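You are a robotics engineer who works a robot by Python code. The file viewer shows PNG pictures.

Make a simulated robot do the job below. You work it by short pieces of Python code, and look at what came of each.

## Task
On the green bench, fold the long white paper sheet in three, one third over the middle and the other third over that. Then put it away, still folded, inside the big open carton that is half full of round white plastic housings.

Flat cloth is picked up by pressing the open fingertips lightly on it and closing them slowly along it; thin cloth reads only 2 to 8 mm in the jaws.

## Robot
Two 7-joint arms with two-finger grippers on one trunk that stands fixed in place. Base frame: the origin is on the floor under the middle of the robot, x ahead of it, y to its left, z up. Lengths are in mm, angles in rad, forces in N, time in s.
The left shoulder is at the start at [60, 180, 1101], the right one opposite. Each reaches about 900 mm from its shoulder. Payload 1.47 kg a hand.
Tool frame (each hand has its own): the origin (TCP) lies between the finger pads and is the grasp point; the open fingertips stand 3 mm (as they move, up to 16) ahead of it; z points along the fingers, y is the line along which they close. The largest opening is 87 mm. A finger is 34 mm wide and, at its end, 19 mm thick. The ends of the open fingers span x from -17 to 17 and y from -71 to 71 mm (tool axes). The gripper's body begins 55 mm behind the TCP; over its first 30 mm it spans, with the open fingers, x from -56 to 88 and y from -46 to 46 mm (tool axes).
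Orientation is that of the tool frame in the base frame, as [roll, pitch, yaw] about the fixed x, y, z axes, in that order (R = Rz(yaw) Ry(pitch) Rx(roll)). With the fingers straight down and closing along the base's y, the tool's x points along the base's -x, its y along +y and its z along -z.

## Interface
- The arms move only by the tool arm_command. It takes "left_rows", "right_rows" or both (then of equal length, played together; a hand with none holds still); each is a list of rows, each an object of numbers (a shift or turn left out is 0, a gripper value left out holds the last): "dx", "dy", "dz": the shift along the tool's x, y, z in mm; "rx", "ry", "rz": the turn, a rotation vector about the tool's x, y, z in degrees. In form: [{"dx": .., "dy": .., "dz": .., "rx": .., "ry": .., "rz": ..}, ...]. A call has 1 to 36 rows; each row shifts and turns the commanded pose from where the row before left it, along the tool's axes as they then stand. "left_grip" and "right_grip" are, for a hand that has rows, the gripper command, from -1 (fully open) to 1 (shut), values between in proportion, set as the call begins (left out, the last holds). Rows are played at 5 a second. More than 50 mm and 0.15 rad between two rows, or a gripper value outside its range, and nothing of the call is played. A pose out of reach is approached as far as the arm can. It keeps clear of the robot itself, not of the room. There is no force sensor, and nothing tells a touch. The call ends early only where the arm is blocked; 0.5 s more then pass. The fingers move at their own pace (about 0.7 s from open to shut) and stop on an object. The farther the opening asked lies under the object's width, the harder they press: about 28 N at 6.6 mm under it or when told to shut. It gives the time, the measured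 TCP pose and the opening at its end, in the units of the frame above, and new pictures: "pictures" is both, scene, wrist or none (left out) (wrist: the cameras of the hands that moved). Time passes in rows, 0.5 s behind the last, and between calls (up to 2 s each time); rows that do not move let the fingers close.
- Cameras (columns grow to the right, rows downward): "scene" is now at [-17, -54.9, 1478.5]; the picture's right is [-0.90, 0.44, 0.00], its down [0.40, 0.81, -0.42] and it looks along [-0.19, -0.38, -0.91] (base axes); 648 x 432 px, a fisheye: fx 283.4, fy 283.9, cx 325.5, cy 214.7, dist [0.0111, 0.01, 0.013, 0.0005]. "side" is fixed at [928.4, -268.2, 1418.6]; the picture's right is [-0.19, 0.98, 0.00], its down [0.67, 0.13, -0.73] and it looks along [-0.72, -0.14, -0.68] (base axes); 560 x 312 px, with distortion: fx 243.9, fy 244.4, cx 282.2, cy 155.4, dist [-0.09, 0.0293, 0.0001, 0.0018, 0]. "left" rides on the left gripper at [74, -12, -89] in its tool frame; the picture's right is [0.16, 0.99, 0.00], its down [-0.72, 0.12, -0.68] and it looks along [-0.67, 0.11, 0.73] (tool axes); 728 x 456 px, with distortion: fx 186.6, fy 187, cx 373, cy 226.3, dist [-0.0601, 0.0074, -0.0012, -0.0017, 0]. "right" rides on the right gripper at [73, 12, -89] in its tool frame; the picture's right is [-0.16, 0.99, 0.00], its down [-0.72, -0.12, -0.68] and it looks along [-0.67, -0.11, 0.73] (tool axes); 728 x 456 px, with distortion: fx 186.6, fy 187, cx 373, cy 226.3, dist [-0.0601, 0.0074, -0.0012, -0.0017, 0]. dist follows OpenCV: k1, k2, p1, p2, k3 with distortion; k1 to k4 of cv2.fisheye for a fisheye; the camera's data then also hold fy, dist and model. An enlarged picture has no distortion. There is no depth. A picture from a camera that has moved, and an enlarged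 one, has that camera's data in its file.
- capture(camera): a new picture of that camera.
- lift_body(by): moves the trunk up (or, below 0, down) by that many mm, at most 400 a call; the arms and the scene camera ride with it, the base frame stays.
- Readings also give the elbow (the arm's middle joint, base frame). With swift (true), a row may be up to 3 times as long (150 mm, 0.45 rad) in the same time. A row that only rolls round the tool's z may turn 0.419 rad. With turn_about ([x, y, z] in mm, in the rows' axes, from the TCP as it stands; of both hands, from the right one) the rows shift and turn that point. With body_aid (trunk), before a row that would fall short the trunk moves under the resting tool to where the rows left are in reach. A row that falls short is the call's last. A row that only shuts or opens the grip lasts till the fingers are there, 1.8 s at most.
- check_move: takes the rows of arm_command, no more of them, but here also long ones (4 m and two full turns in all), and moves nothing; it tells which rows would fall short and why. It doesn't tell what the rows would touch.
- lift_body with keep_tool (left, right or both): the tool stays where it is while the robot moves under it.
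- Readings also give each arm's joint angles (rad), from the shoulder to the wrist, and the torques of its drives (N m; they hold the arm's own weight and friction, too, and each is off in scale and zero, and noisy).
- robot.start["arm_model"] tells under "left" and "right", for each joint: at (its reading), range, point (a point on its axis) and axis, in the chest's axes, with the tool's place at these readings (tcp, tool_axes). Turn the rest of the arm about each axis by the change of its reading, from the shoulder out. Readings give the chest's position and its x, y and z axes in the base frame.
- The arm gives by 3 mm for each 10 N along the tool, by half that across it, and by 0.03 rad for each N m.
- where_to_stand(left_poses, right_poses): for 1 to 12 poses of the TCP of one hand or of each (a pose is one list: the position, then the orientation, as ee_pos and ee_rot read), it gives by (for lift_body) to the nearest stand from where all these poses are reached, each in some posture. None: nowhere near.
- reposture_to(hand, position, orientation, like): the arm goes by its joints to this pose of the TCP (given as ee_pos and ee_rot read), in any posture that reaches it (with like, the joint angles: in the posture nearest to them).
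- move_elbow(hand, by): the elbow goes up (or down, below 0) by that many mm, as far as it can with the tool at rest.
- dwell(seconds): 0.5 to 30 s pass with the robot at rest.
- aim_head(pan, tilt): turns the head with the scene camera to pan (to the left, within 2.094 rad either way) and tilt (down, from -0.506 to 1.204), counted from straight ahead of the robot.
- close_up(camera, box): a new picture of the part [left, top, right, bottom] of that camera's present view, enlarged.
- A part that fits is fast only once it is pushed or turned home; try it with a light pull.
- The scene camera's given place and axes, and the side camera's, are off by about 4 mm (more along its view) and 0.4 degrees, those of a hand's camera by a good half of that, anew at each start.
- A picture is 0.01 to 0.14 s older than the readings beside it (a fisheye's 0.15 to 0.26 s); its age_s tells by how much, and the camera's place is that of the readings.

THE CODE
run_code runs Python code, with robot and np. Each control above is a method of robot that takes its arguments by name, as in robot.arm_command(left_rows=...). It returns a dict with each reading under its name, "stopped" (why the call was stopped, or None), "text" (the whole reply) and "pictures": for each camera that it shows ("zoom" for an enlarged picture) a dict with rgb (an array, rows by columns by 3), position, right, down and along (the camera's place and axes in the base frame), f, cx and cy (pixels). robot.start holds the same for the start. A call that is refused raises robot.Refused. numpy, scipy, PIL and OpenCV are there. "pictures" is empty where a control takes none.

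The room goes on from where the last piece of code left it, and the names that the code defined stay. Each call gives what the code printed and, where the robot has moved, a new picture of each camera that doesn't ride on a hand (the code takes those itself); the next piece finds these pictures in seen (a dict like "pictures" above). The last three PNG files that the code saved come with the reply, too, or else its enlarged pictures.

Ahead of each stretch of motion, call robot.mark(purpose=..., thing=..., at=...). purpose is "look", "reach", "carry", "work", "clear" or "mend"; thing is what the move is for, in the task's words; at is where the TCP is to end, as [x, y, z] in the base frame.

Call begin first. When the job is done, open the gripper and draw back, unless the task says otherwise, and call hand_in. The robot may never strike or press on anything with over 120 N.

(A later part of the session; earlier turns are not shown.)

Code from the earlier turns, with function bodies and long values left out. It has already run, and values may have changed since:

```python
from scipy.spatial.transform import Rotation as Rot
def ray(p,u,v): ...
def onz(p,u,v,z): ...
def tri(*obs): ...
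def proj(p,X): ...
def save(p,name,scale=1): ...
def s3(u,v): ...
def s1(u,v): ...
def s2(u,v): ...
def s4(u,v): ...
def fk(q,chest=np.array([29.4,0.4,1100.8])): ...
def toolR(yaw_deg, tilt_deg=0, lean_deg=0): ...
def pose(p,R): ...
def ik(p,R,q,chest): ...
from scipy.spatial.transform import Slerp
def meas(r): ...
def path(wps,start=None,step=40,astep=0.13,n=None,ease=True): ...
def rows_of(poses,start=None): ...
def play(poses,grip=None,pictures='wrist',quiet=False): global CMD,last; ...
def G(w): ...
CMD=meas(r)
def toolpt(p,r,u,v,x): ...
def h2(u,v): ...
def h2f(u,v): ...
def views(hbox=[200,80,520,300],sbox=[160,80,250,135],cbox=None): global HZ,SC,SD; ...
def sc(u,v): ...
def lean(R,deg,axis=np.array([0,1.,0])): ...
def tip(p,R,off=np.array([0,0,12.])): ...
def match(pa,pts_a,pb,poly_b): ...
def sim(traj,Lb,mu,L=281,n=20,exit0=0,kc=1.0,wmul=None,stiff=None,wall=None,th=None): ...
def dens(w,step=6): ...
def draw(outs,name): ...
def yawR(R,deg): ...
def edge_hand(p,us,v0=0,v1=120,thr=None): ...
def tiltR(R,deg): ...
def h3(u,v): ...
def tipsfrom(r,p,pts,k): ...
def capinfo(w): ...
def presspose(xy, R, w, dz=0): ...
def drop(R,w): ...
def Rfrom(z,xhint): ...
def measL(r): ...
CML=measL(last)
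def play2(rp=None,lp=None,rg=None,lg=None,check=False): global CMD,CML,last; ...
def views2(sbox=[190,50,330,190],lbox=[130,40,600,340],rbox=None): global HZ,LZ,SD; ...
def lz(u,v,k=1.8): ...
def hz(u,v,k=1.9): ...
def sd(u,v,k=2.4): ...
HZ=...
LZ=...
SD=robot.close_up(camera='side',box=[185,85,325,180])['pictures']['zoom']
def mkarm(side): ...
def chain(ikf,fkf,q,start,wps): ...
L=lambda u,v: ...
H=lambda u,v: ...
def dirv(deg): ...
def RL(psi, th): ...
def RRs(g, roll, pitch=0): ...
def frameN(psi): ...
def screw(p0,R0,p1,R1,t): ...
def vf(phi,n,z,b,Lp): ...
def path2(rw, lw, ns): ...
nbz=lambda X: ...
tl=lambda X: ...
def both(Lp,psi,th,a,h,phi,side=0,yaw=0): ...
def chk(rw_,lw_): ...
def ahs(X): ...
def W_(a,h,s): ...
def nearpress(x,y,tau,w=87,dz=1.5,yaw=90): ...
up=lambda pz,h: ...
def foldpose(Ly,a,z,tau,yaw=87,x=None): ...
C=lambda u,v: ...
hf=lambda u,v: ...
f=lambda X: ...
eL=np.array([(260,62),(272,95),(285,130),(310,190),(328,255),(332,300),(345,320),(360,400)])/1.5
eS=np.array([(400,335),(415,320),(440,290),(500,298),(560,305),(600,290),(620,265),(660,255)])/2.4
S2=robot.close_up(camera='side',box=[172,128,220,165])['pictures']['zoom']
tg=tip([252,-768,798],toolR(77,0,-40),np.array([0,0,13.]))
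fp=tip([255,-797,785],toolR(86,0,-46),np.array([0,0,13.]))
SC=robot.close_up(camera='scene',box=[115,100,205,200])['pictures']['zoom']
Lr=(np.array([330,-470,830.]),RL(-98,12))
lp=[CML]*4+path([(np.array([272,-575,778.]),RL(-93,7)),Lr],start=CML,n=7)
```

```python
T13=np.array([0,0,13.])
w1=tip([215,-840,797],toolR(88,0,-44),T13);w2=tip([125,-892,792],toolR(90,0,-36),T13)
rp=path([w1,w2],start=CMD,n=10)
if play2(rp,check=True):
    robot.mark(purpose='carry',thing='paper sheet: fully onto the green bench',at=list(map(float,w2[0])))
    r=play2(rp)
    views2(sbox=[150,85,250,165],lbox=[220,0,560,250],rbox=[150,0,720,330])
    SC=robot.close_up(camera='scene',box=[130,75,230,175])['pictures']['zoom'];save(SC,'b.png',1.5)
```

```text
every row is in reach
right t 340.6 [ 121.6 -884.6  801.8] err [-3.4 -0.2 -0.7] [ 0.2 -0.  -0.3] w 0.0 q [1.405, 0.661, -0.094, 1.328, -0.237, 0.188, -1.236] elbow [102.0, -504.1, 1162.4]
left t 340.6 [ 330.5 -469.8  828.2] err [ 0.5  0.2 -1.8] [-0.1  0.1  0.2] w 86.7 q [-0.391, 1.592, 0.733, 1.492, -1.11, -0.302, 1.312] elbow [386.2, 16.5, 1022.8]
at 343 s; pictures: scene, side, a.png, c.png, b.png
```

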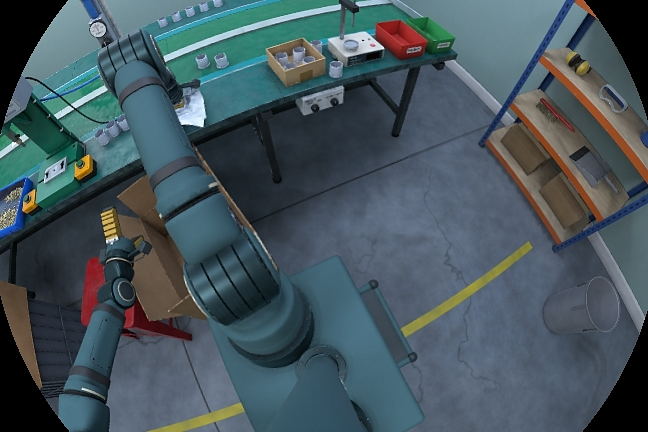

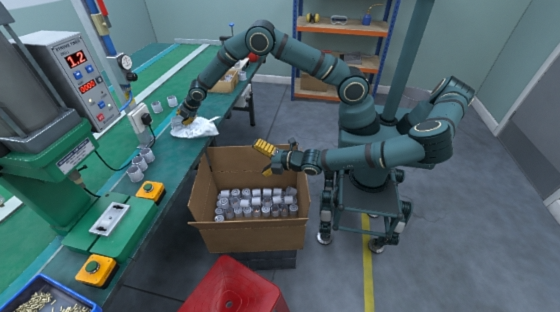

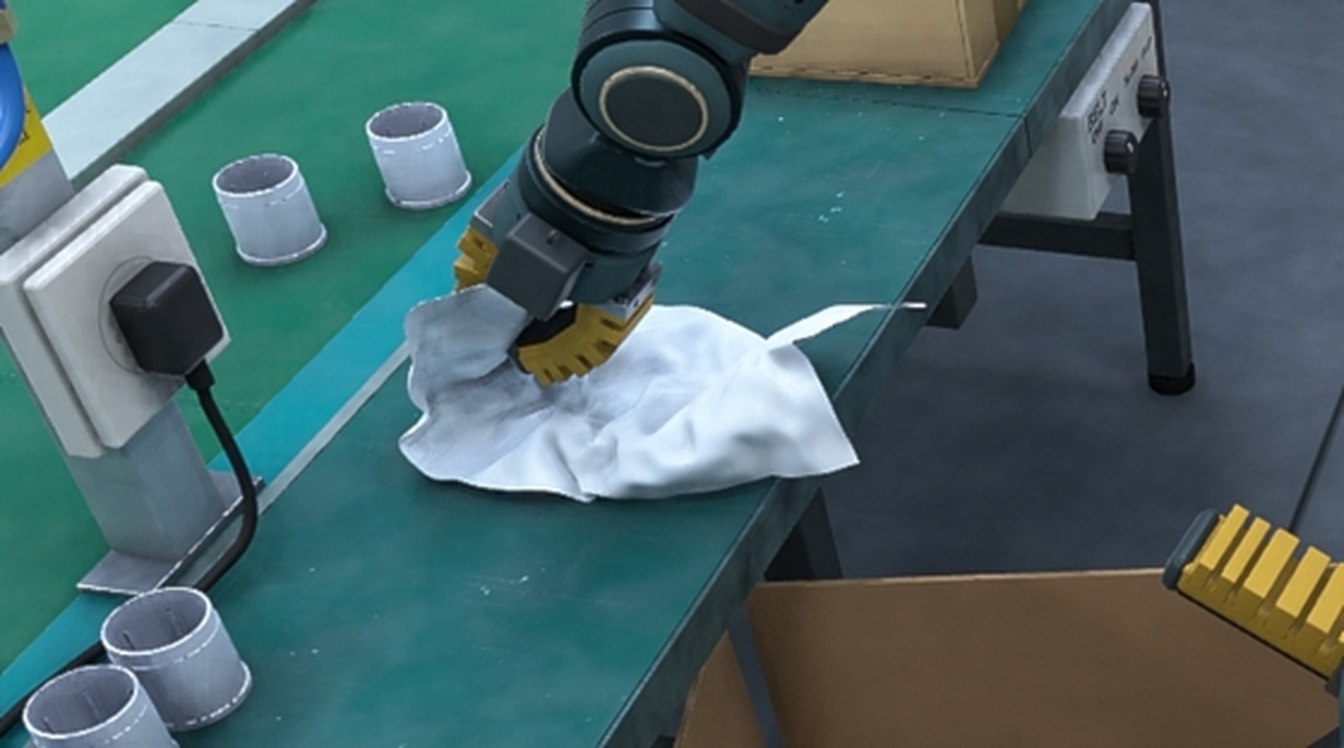

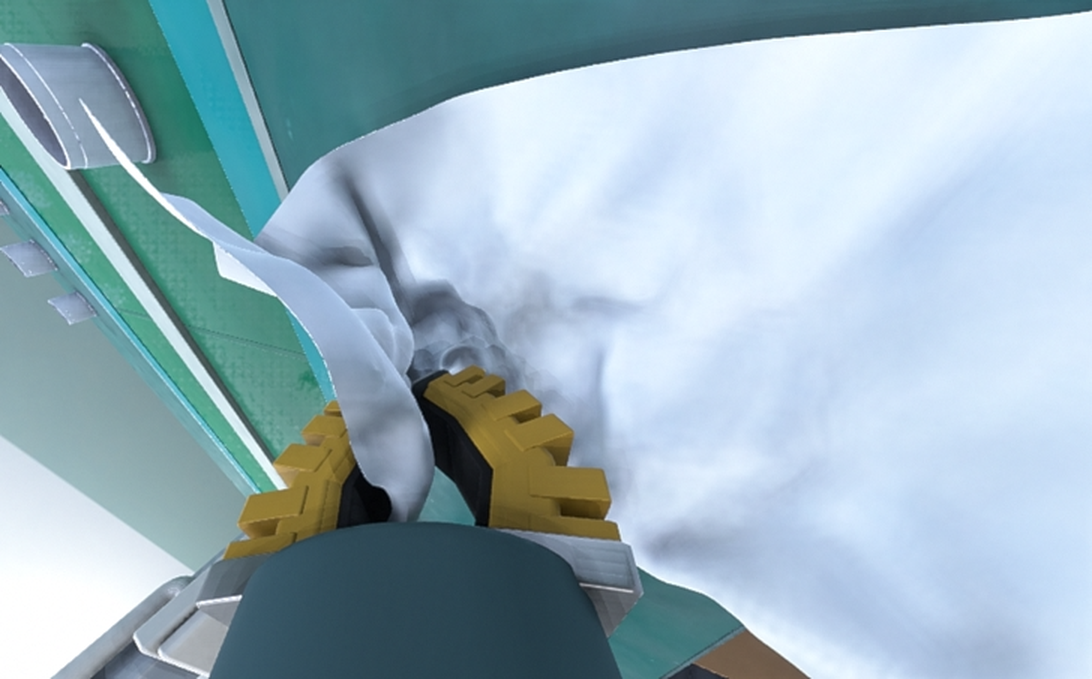

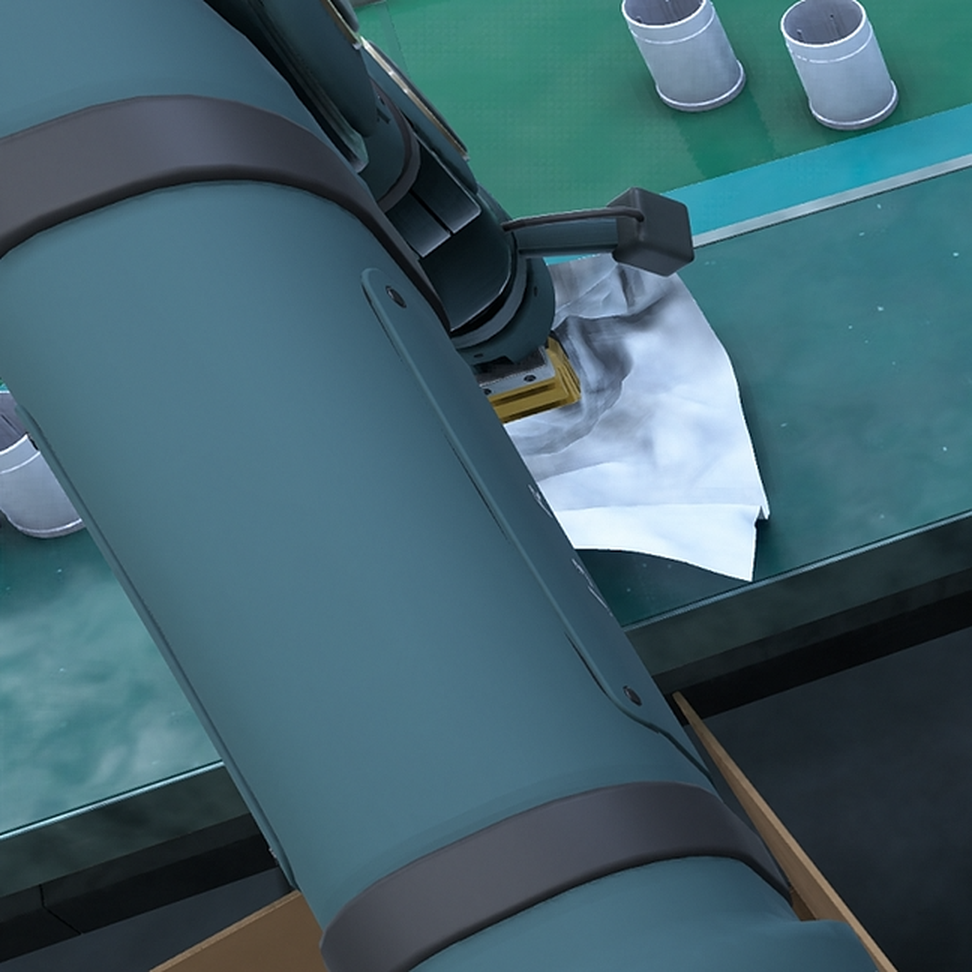

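```python
LF=robot.capture(camera='left')['pictures']['left'];print(proj(LF,[[125,-890,790],[50,-850,850],[200,-850,850],[50,-720,760]]))
LZ=robot.close_up(camera='left',box=[310,0,420,80])['pictures']['zoom'];save(LZ,'b.png',1.5)
SD=robot.close_up(camera='side',box=[160,105,225,150])['pictures']['zoom'];save(SD,'a.png',2.4)
save(LF,'c.png',1.5)
```

```text
[[ 357.45825248    9.14126615]
 [ 325.97934792  -80.88515142]
 [ 325.79173698   47.76936911]
 [ 418.33860826 -154.48129926]]
at 344 s; pictures: b.png, a.png, c.png
```

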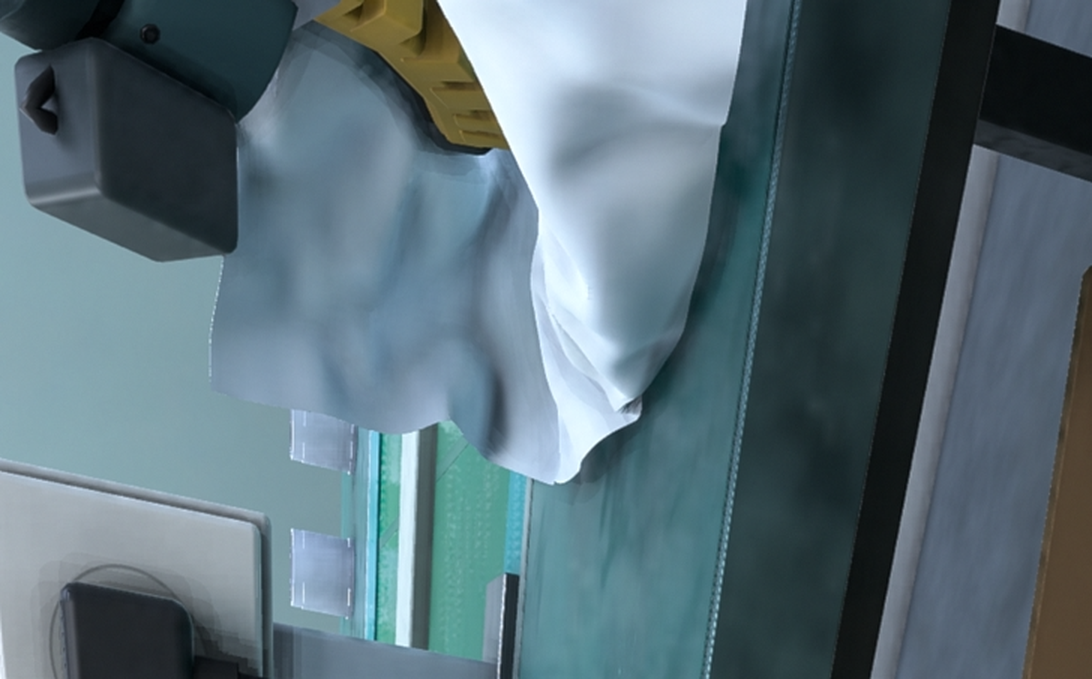

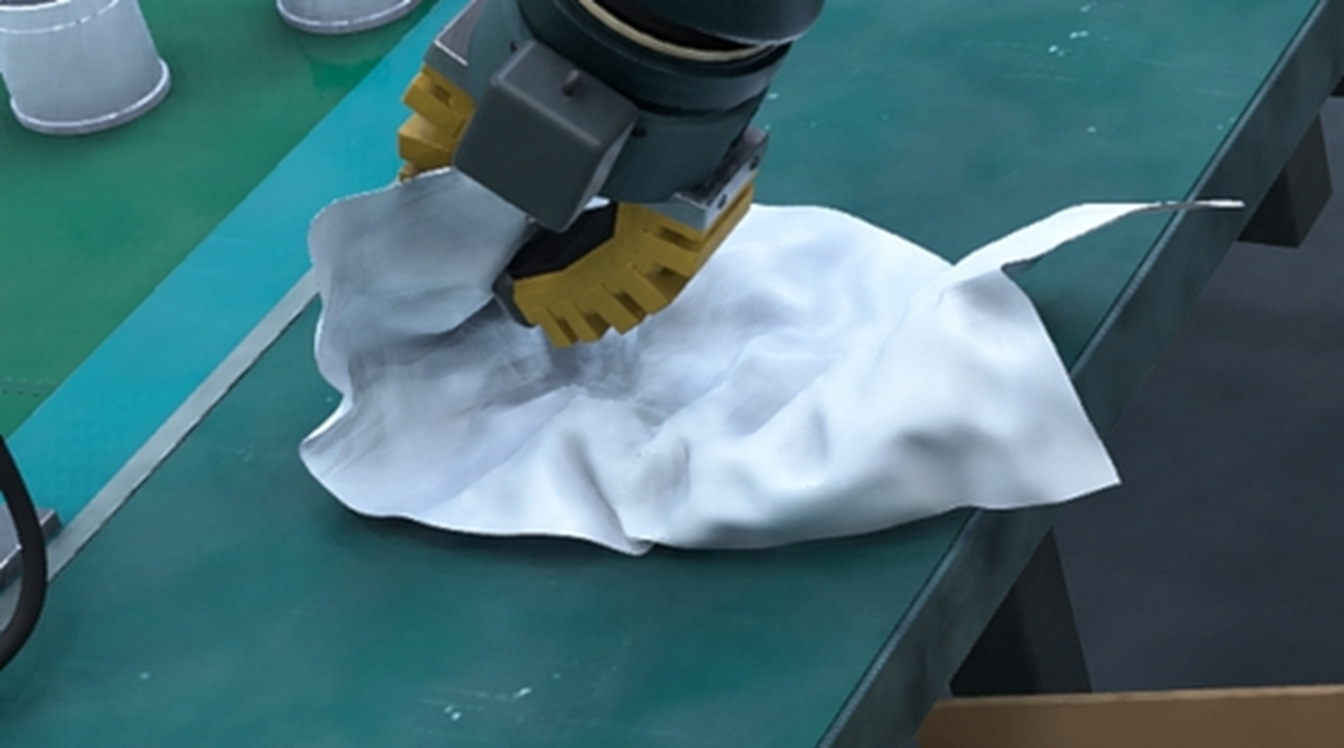

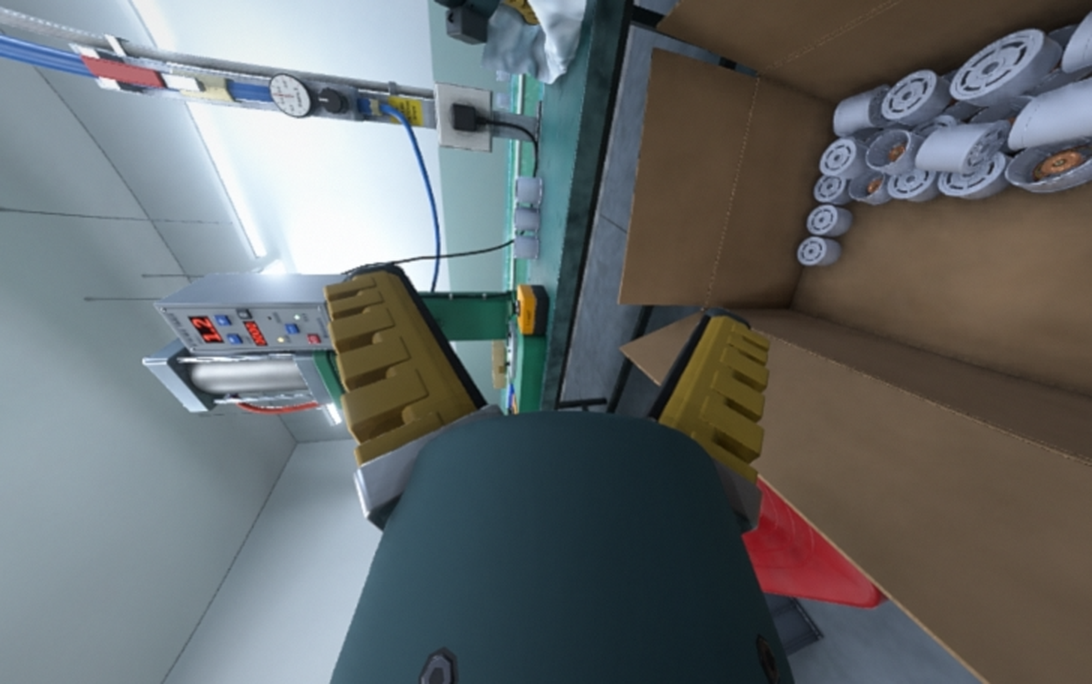

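```python
for nm,obs in [('NF',[sd(313,218),L(212,388)]),('kink',[sd(347,397),L(447,421)]),('apex',[sd(301,447),L(487,458)]),('base',[sd(360,513),L(555,484)]),('dent',[sd(638,553),L(640,415)]),('A1',[sd(1119,483),L(727,124)])]:
    X,e=tri(*obs);print(nm,f(X),e)
for X,e in match(SD,np.array([(345,197),(400,180),(450,168)])/2.4,LZ,np.array([(212,388),(210,330),(222,258),(237,125),(290,35)])/1.5): print('end',f(X),e)
print([f(onz(*sd(1243,205),z)) for z in (760,780,800)])
```

```text
NF [192, -884, 857] [1.6, 1.6]
kink [186, -900, 794] [1.4, 1.4]
apex [189, -916, 779] [2.4, 2.4]
base [193, -903, 761] [1.9, 1.9]
dent [189, -826, 755] [1.9, 1.9]
A1 [175, -690, 781] [3.9, 3.9]
end [187, -878, 859] [0.0, 0.0]
end [174, -871, 856] [0.0, 0.0]
end [163, -864, 854] [0.0, 0.0]
[[9, -721, 760], [37, -708, 780], [65, -694, 800]]
at 344 s; pictures: none, as the robot has not moved
```

```python
w1=tip([125,-880,783],toolR(90,0,-48),T13);w2=tip([125,-868,778],toolR(90,0,-58),T13)
print(w2[0][2]-drop(w2[1],0))
rp=path([w1,w2],start=CMD,n=6)
if play2(rp,check=True):
    robot.mark(purpose='work',thing='paper sheet: lay the first flap down',at=list(map(float,w2[0])))
    r=play2(rp)
    views2(sbox=[160,105,225,150],lbox=[310,0,420,80],rbox=[150,0,720,330])
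```

```text
754.5727821395433
every row is in reach
right t 345.5 [ 122.8 -857.   784.1] err [-2.2 -0.  -0.8] [ 0.3  0.3 -0. ] w 0.0 q [1.068, 0.723, -0.548, 1.646, -0.002, -0.492, -1.215] elbow [168.9, -495.1, 1154.0]
left t 345.5 [ 330.9 -469.7  828.1] err [ 0.9  0.3 -1.9] [-0.1  0.1  0.2] w 86.7 q [-0.391, 1.59, 0.733, 1.492, -1.107, -0.302, 1.312] elbow [386.2, 16.5, 1022.8]
at 347 s; pictures: scene, side, a.png, b.png, c.png
```

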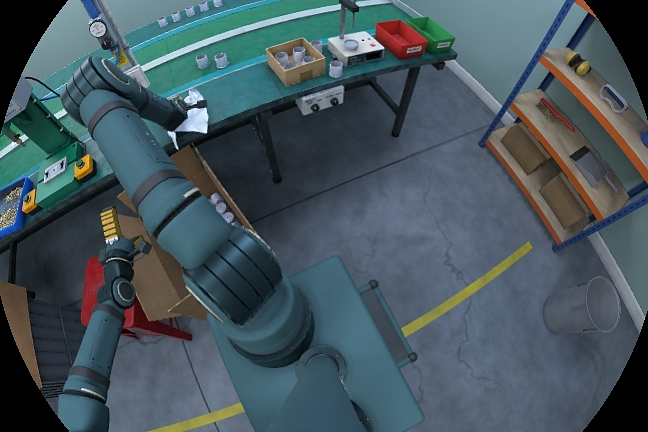

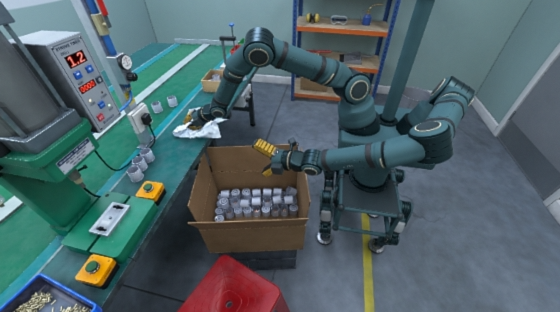

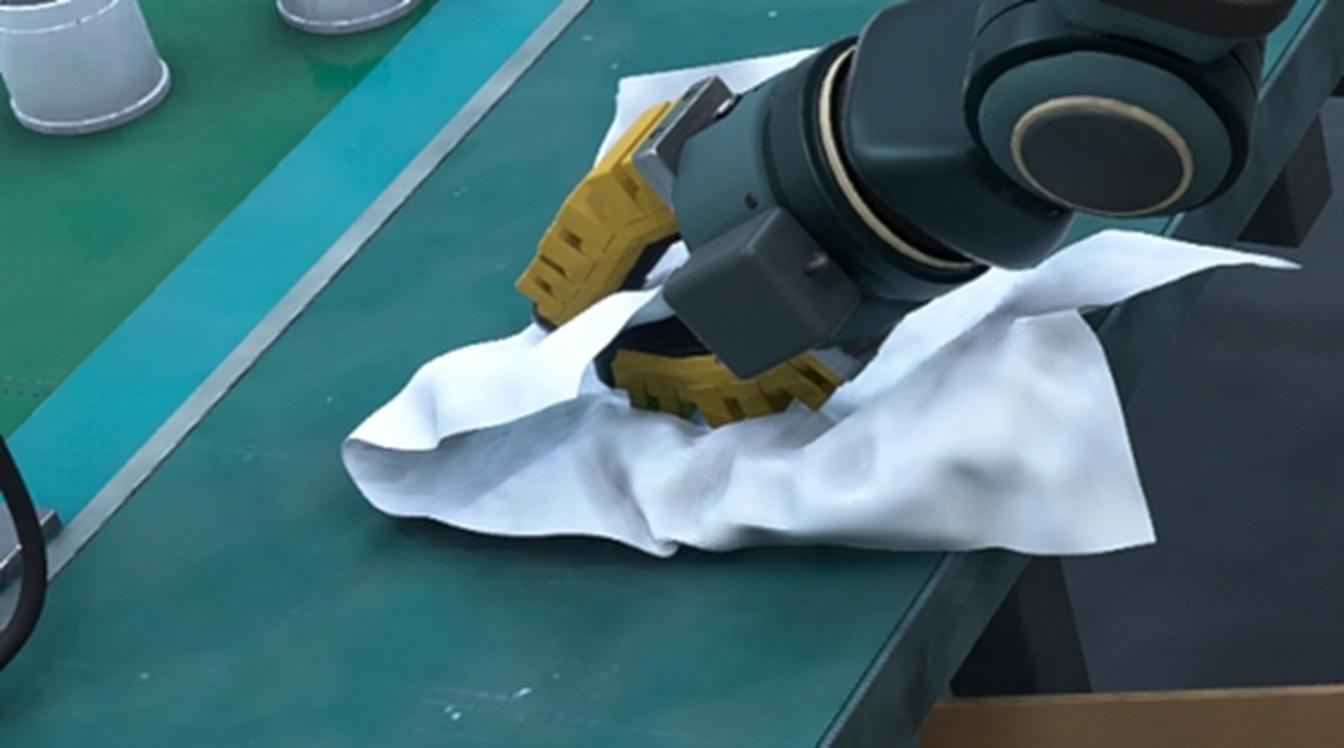

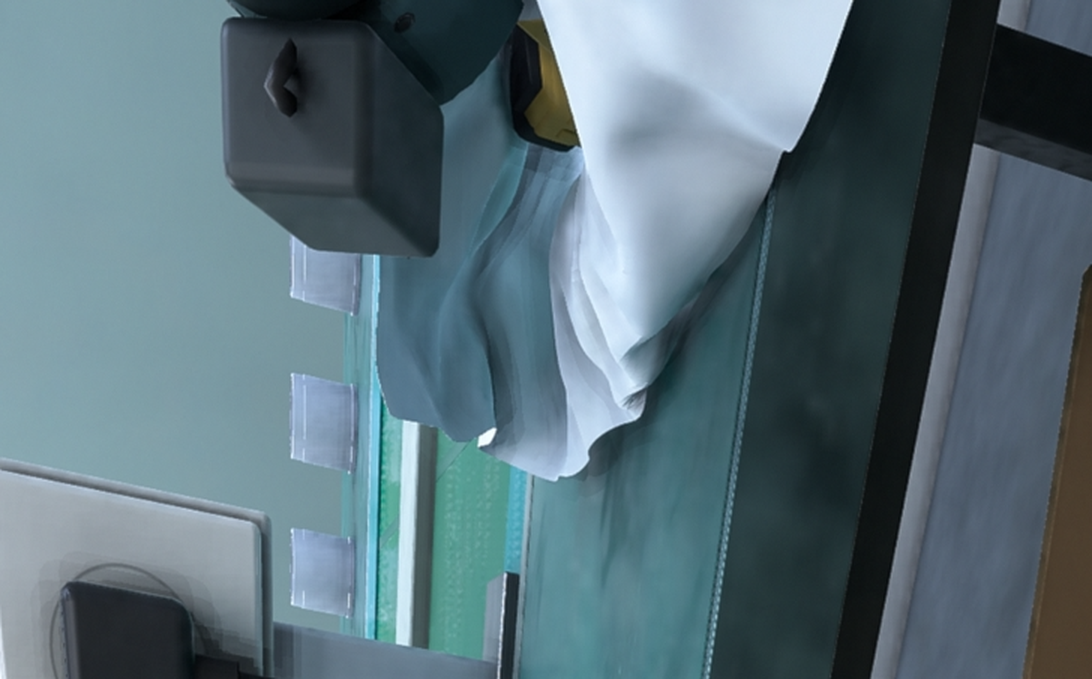

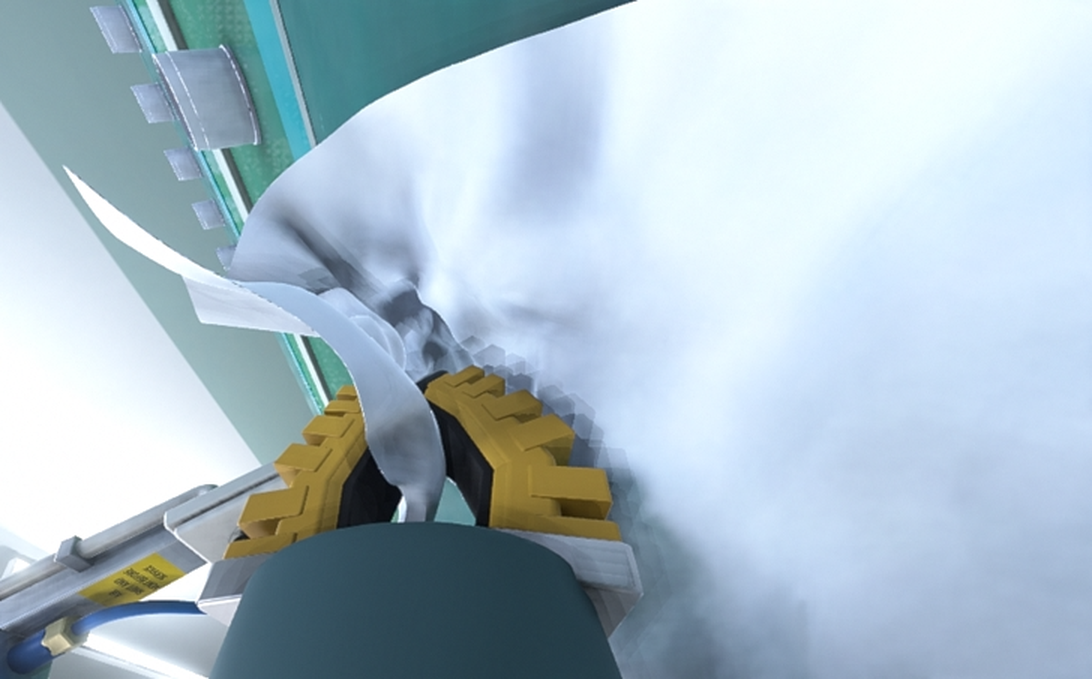

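```python
robot.mark(purpose='clear',thing='first flap of the paper sheet',at=[125,-858,835])
s1=(CMD[0]+np.array([0,-3,10.]),toolR(90,0,-56))
r=play2([CMD,(CMD[0]+[0,-2,7],toolR(90,0,-57)),s1],rg=G(24))
s2=(np.array([125,-856,838.]),toolR(90,0,-42))
r=play2(path([s2],start=CMD,n=4,ease=False),rg=-1)
views2(sbox=[160,100,230,150],lbox=[310,0,420,80],rbox=[150,0,720,330])
SC=robot.close_up(camera='scene',box=[140,70,230,160])['pictures']['zoom'];save(SC,'b.png',1.5)
```

```text
right t 348.7 [ 124.  -859.3  794.5] err [-1.   0.7 -0.4] [-0.1  0.3 -0.2] w 25.5 q [1.077, 0.691, -0.536, 1.637, -0.031, -0.433, -1.206] elbow [165.6, -491.9, 1163.2]
left t 348.7 [ 330.6 -469.7  828.2] err [ 0.6  0.3 -1.8] [-0.1  0.1  0.2] w 86.7 q [-0.391, 1.59, 0.733, 1.492, -1.108, -0.302, 1.312] elbow [386.2, 16.5, 1022.8]
right t 350.5 [ 123.1 -855.9  839.1] err [-1.9  0.1  1.1] [ 0.3 -0.1 -0. ] w 86.7 q [1.258, 0.529, -0.274, 1.55, -0.248, 0.007, -1.168] elbow [118.3, -474.5, 1207.9]
left t 350.5 [ 330.7 -469.8  828.1] err [ 0.7  0.2 -1.9] [-0.1  0.1  0.2] w 86.7 q [-0.391, 1.59, 0.733, 1.492, -1.107, -0.302, 1.312] elbow [386.2, 16.5, 1022.8]
at 351 s; pictures: scene, side, a.png, c.png, b.png
```

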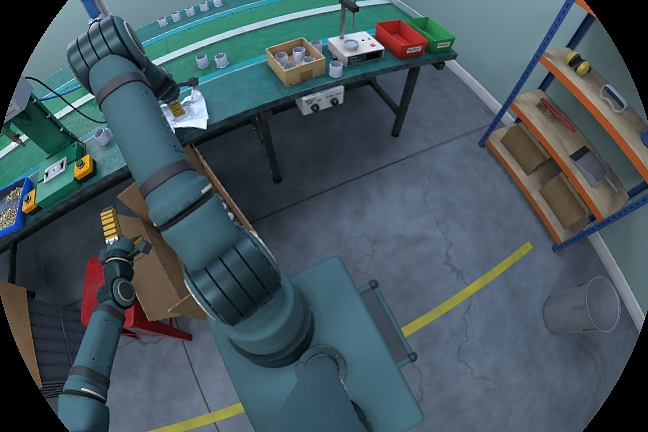

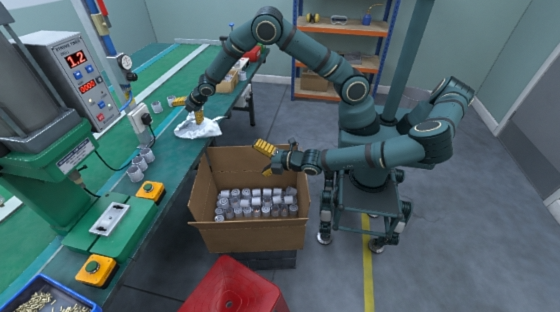

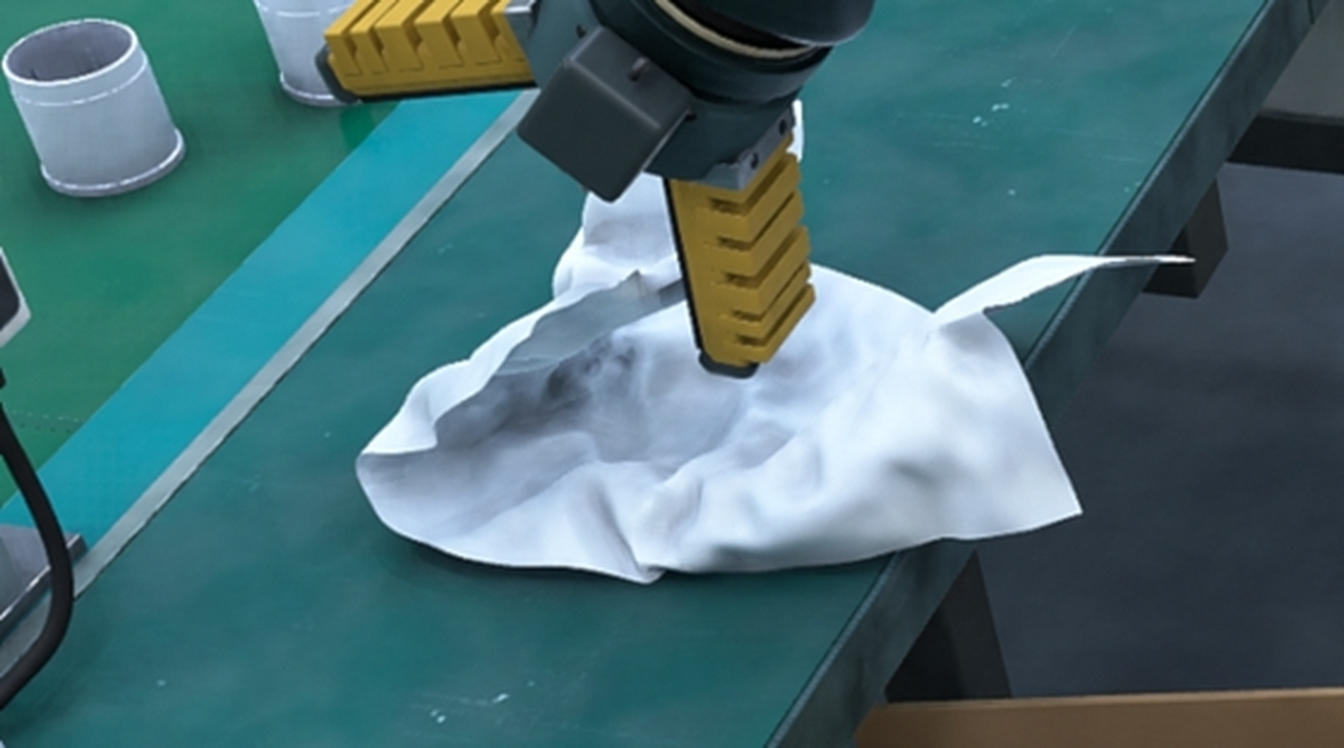

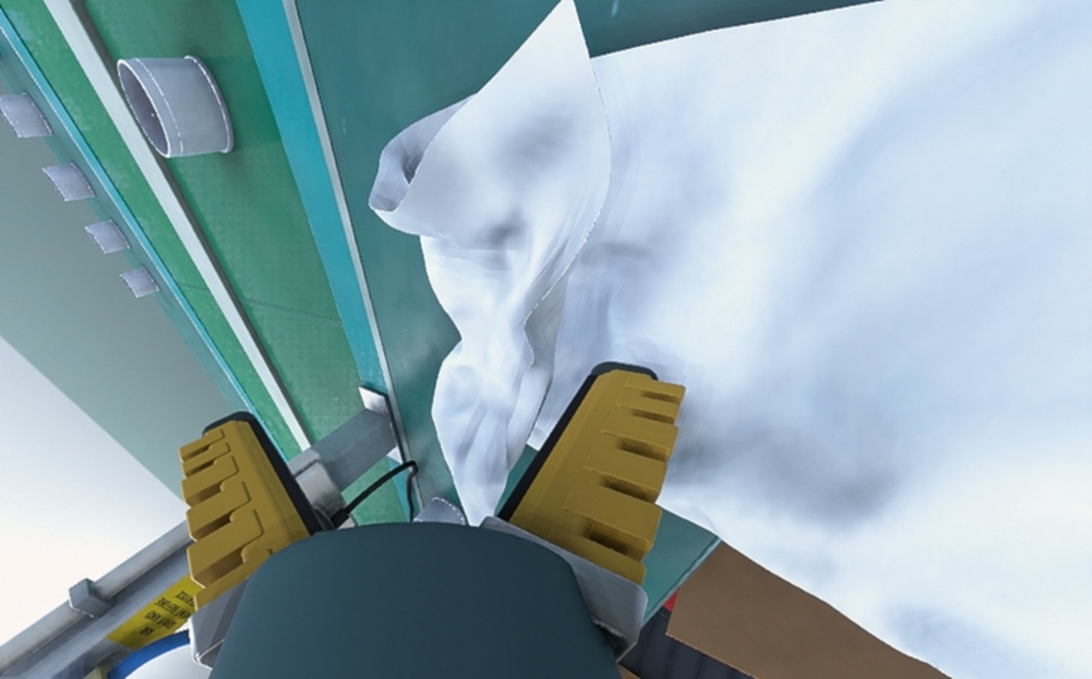

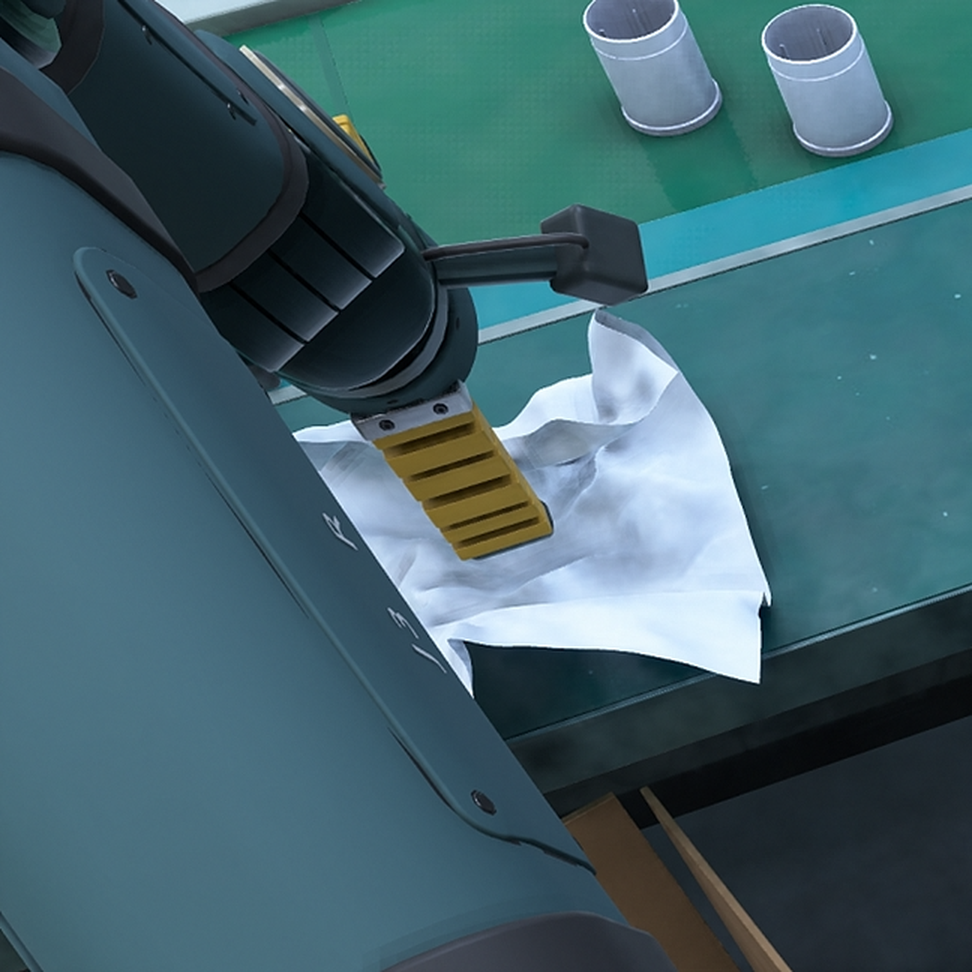

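```python
Rs=toolR(180,-20,0);print(Rs.round(2))
hv=tip([115,-872,872],Rs,T13)
rp=path([(np.array([122,-858,880.]),Slerp([0,1],Rot.from_matrix([CMD[1],Rs]))([.3]).as_matrix()[0]),hv],start=CMD,n=14)
if play2(rp,check=True):
    robot.mark(purpose='reach',thing='first flap of the paper sheet, to press it flat',at=list(map(float,hv[0])))
    r=play2(rp,rg=G(45))
    views2(sbox=[160,100,230,150],lbox=[310,0,420,80],rbox=[200,20,540,300])
```

```text
[[-0.   -1.   -0.  ]
 [-0.94  0.   -0.34]
 [ 0.34  0.   -0.94]]
every row is in reach
right t 353.7 [ 113.  -869.1  884.6] err [-2.  -1.5  0.4] [ 0.4  0.1 -0.1] w 46.9 q [1.806, 0.63, 0.595, 1.14, -0.609, 0.813, -2.717] elbow [24.6, -498.6, 1178.2]
left t 353.7 [ 330.7 -469.9  828. ] err [ 0.7  0.1 -2. ] [-0.1  0.1  0.2] w 86.7 q [-0.391, 1.59, 0.733, 1.492, -1.107, -0.302, 1.311] elbow [386.2, 16.5, 1022.8]
at 354 s; pictures: scene, side, a.png, b.png, c.png
```

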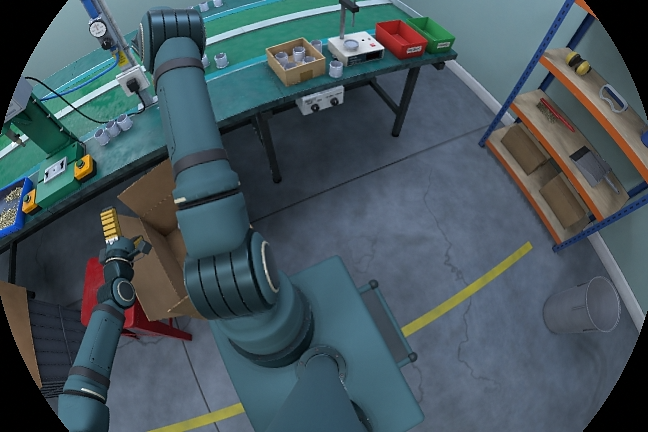

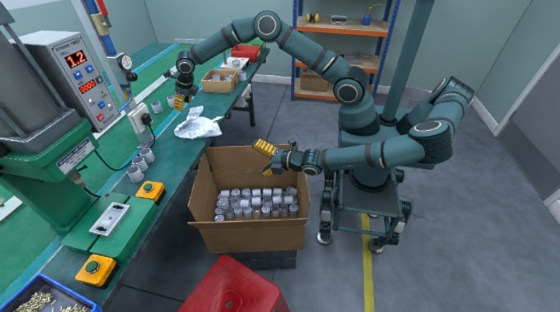

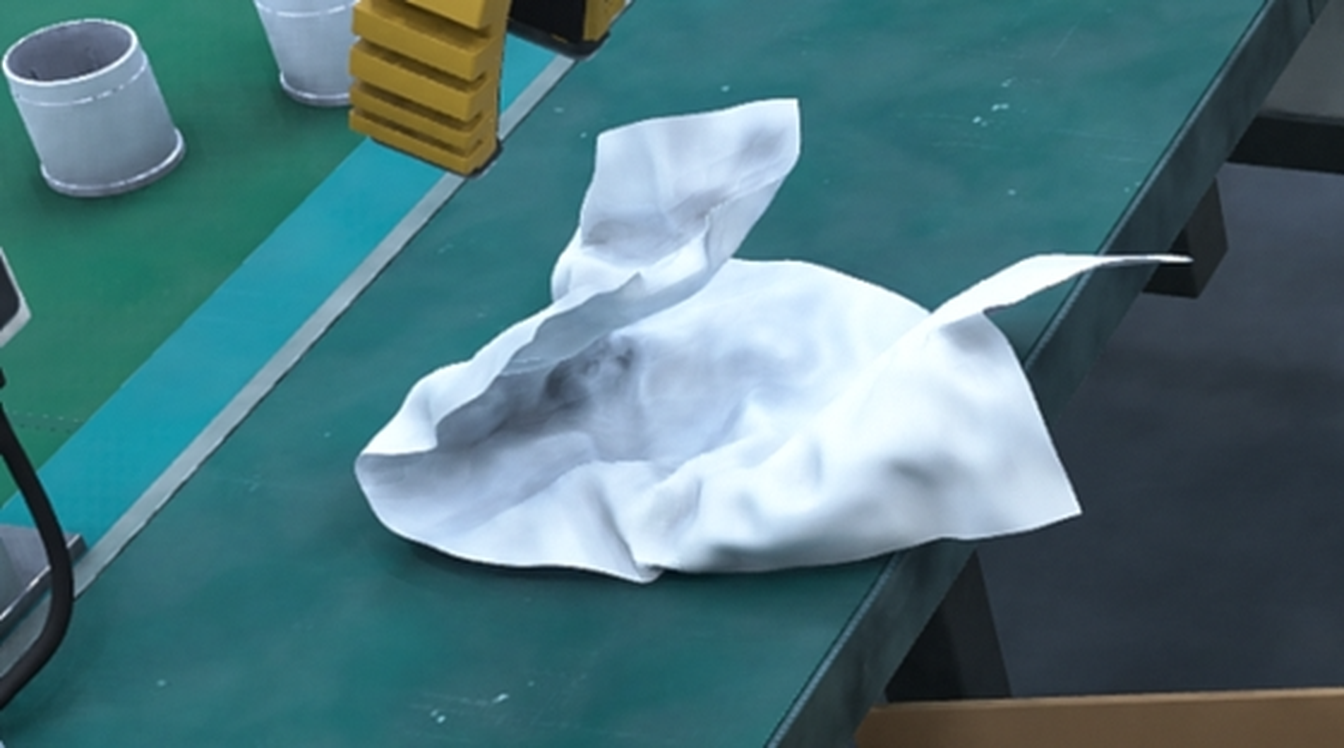

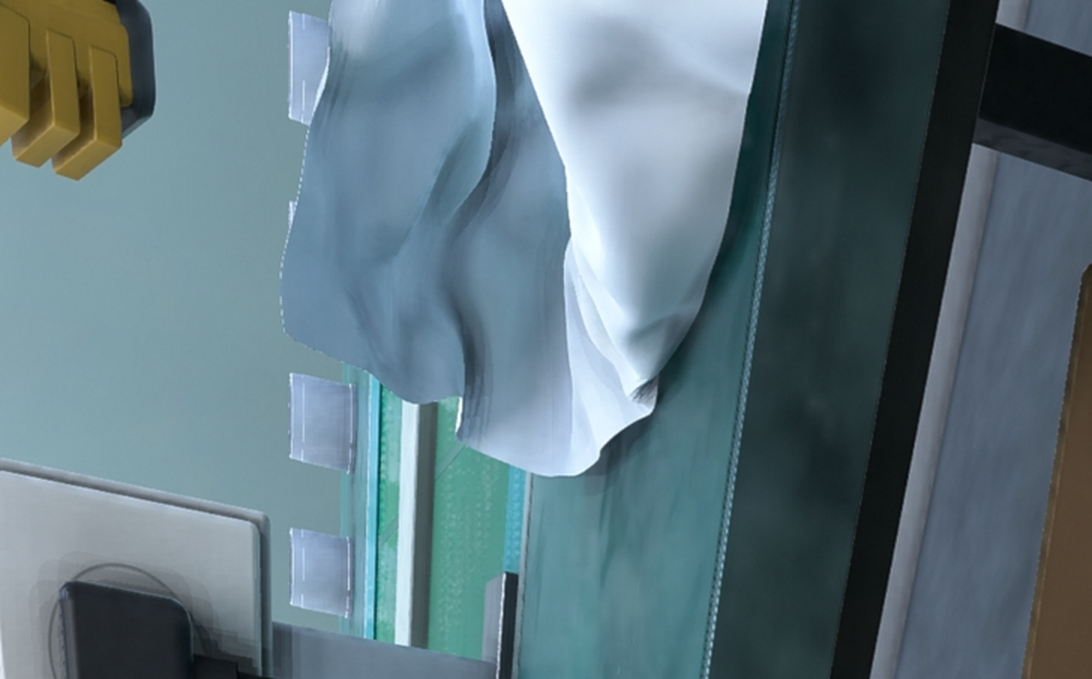

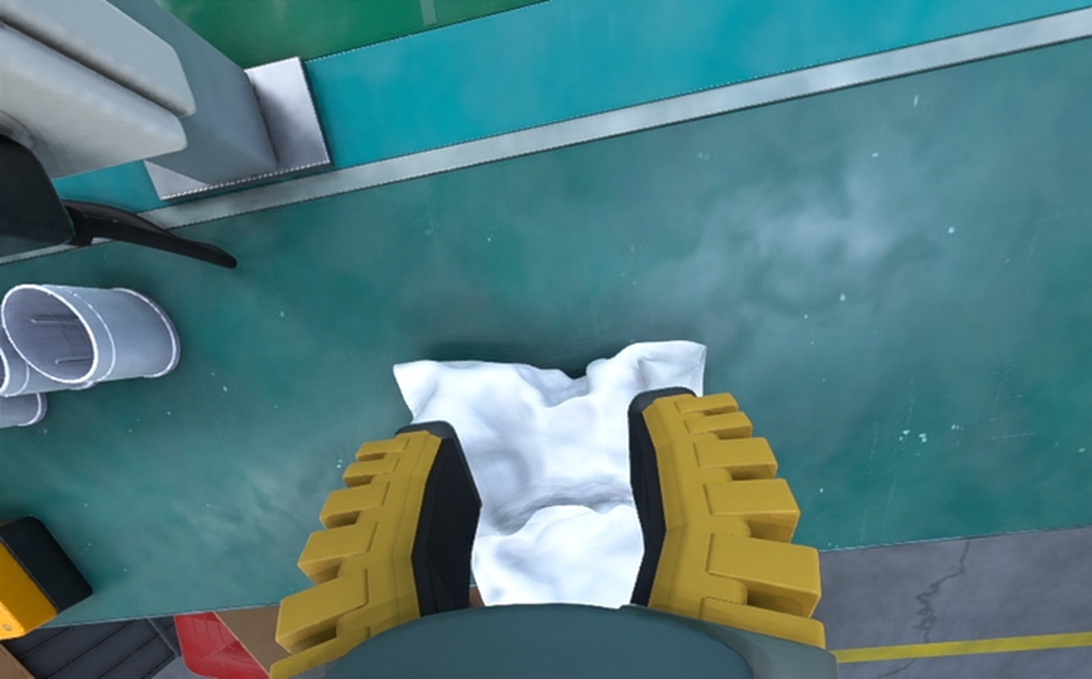

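```python
for nm,obs in [('front apex',[sd(356,458),H(393,365),L(457,432)]),('NF',[sd(640,272),L(285,335)]),('front kink',[sd(436,447),L(462,395)]),('back kink',[sd(598,135),H(705,345)]),('back apex',[sd(553,280),H(640,342)]),('A1',[sd(1081,513),L(752,92)])]:
    X,e=tri(*obs);print(nm,f(X),e,f(proj(HZ,X)[0]*1.5))
print('NB',[f(onz(*sd(798,98),z)) for z in (810,825,840)])
print('crease',[f(onz(*H(u,v),765)) for u,v in [(393,365),(470,361),(540,368),(575,378),(600,358),(640,342),(705,343)]])
print('end centre',[f(onz(*H(560,505),z)) for z in (800,815,830)])
```

```text
front apex [188, -901, 788] [4.7, 3.0, 3.5] [397, 371]
NF [188, -791, 852] [10.9, 10.9] [413, 642]
front kink [186, -871, 793] [2.0, 2.0] [415, 435]
back kink [46, -890, 808] [4.2, 4.2] [713, 352]
back apex [71, -897, 771] [1.8, 1.8] [637, 339]
A1 [176, -677, 782] [4.3, 4.3] [510, 699]
NB [[12, -832, 810], [34, -818, 825], [57, -804, 840]]
crease [[198, -903, 765], [157, -899, 765], [121, -891, 765], [104, -883, 765], [90, -891, 765], [69, -895, 765], [37, -890, 765]]
end centre [[119, -826, 800], [117, -833, 815], [116, -839, 830]]
at 354 s; pictures: none, as the robot has not moved
```

```python
pp=presspose((114,-860),Rs,46,3)
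rp=path([(presspose((114,-869),Rs,46,3)[0]+[0,0,60],Rs),pp],start=CMD,n=9)
if play2(rp,check=True):
    robot.mark(purpose='work',thing='paper sheet: press the first fold flat',at=list(map(float,pp[0])))
    r=play2(rp)
    views2(sbox=[160,100,230,150],lbox=[310,0,420,80],rbox=[180,60,560,330])
```

```text
every row is in reach
right t 356.1 [ 111.7 -855.7  772. ] err [-2.3 -0.1  1.7] [ 0.1  0.1 -0. ] w 45.9 q [1.756, 0.754, 0.485, 1.234, -0.698, 0.59, -2.613] elbow [27.5, -518.7, 1136.6]
left t 356.1 [ 330.4 -470.   828.3] err [ 0.4  0.  -1.7] [-0.2  0.2  0.3] w 86.7 q [-0.391, 1.59, 0.733, 1.492, -1.107, -0.302, 1.312] elbow [386.2, 16.5, 1022.8]
at 356 s; pictures: scene, side, a.png, b.png, c.png
```

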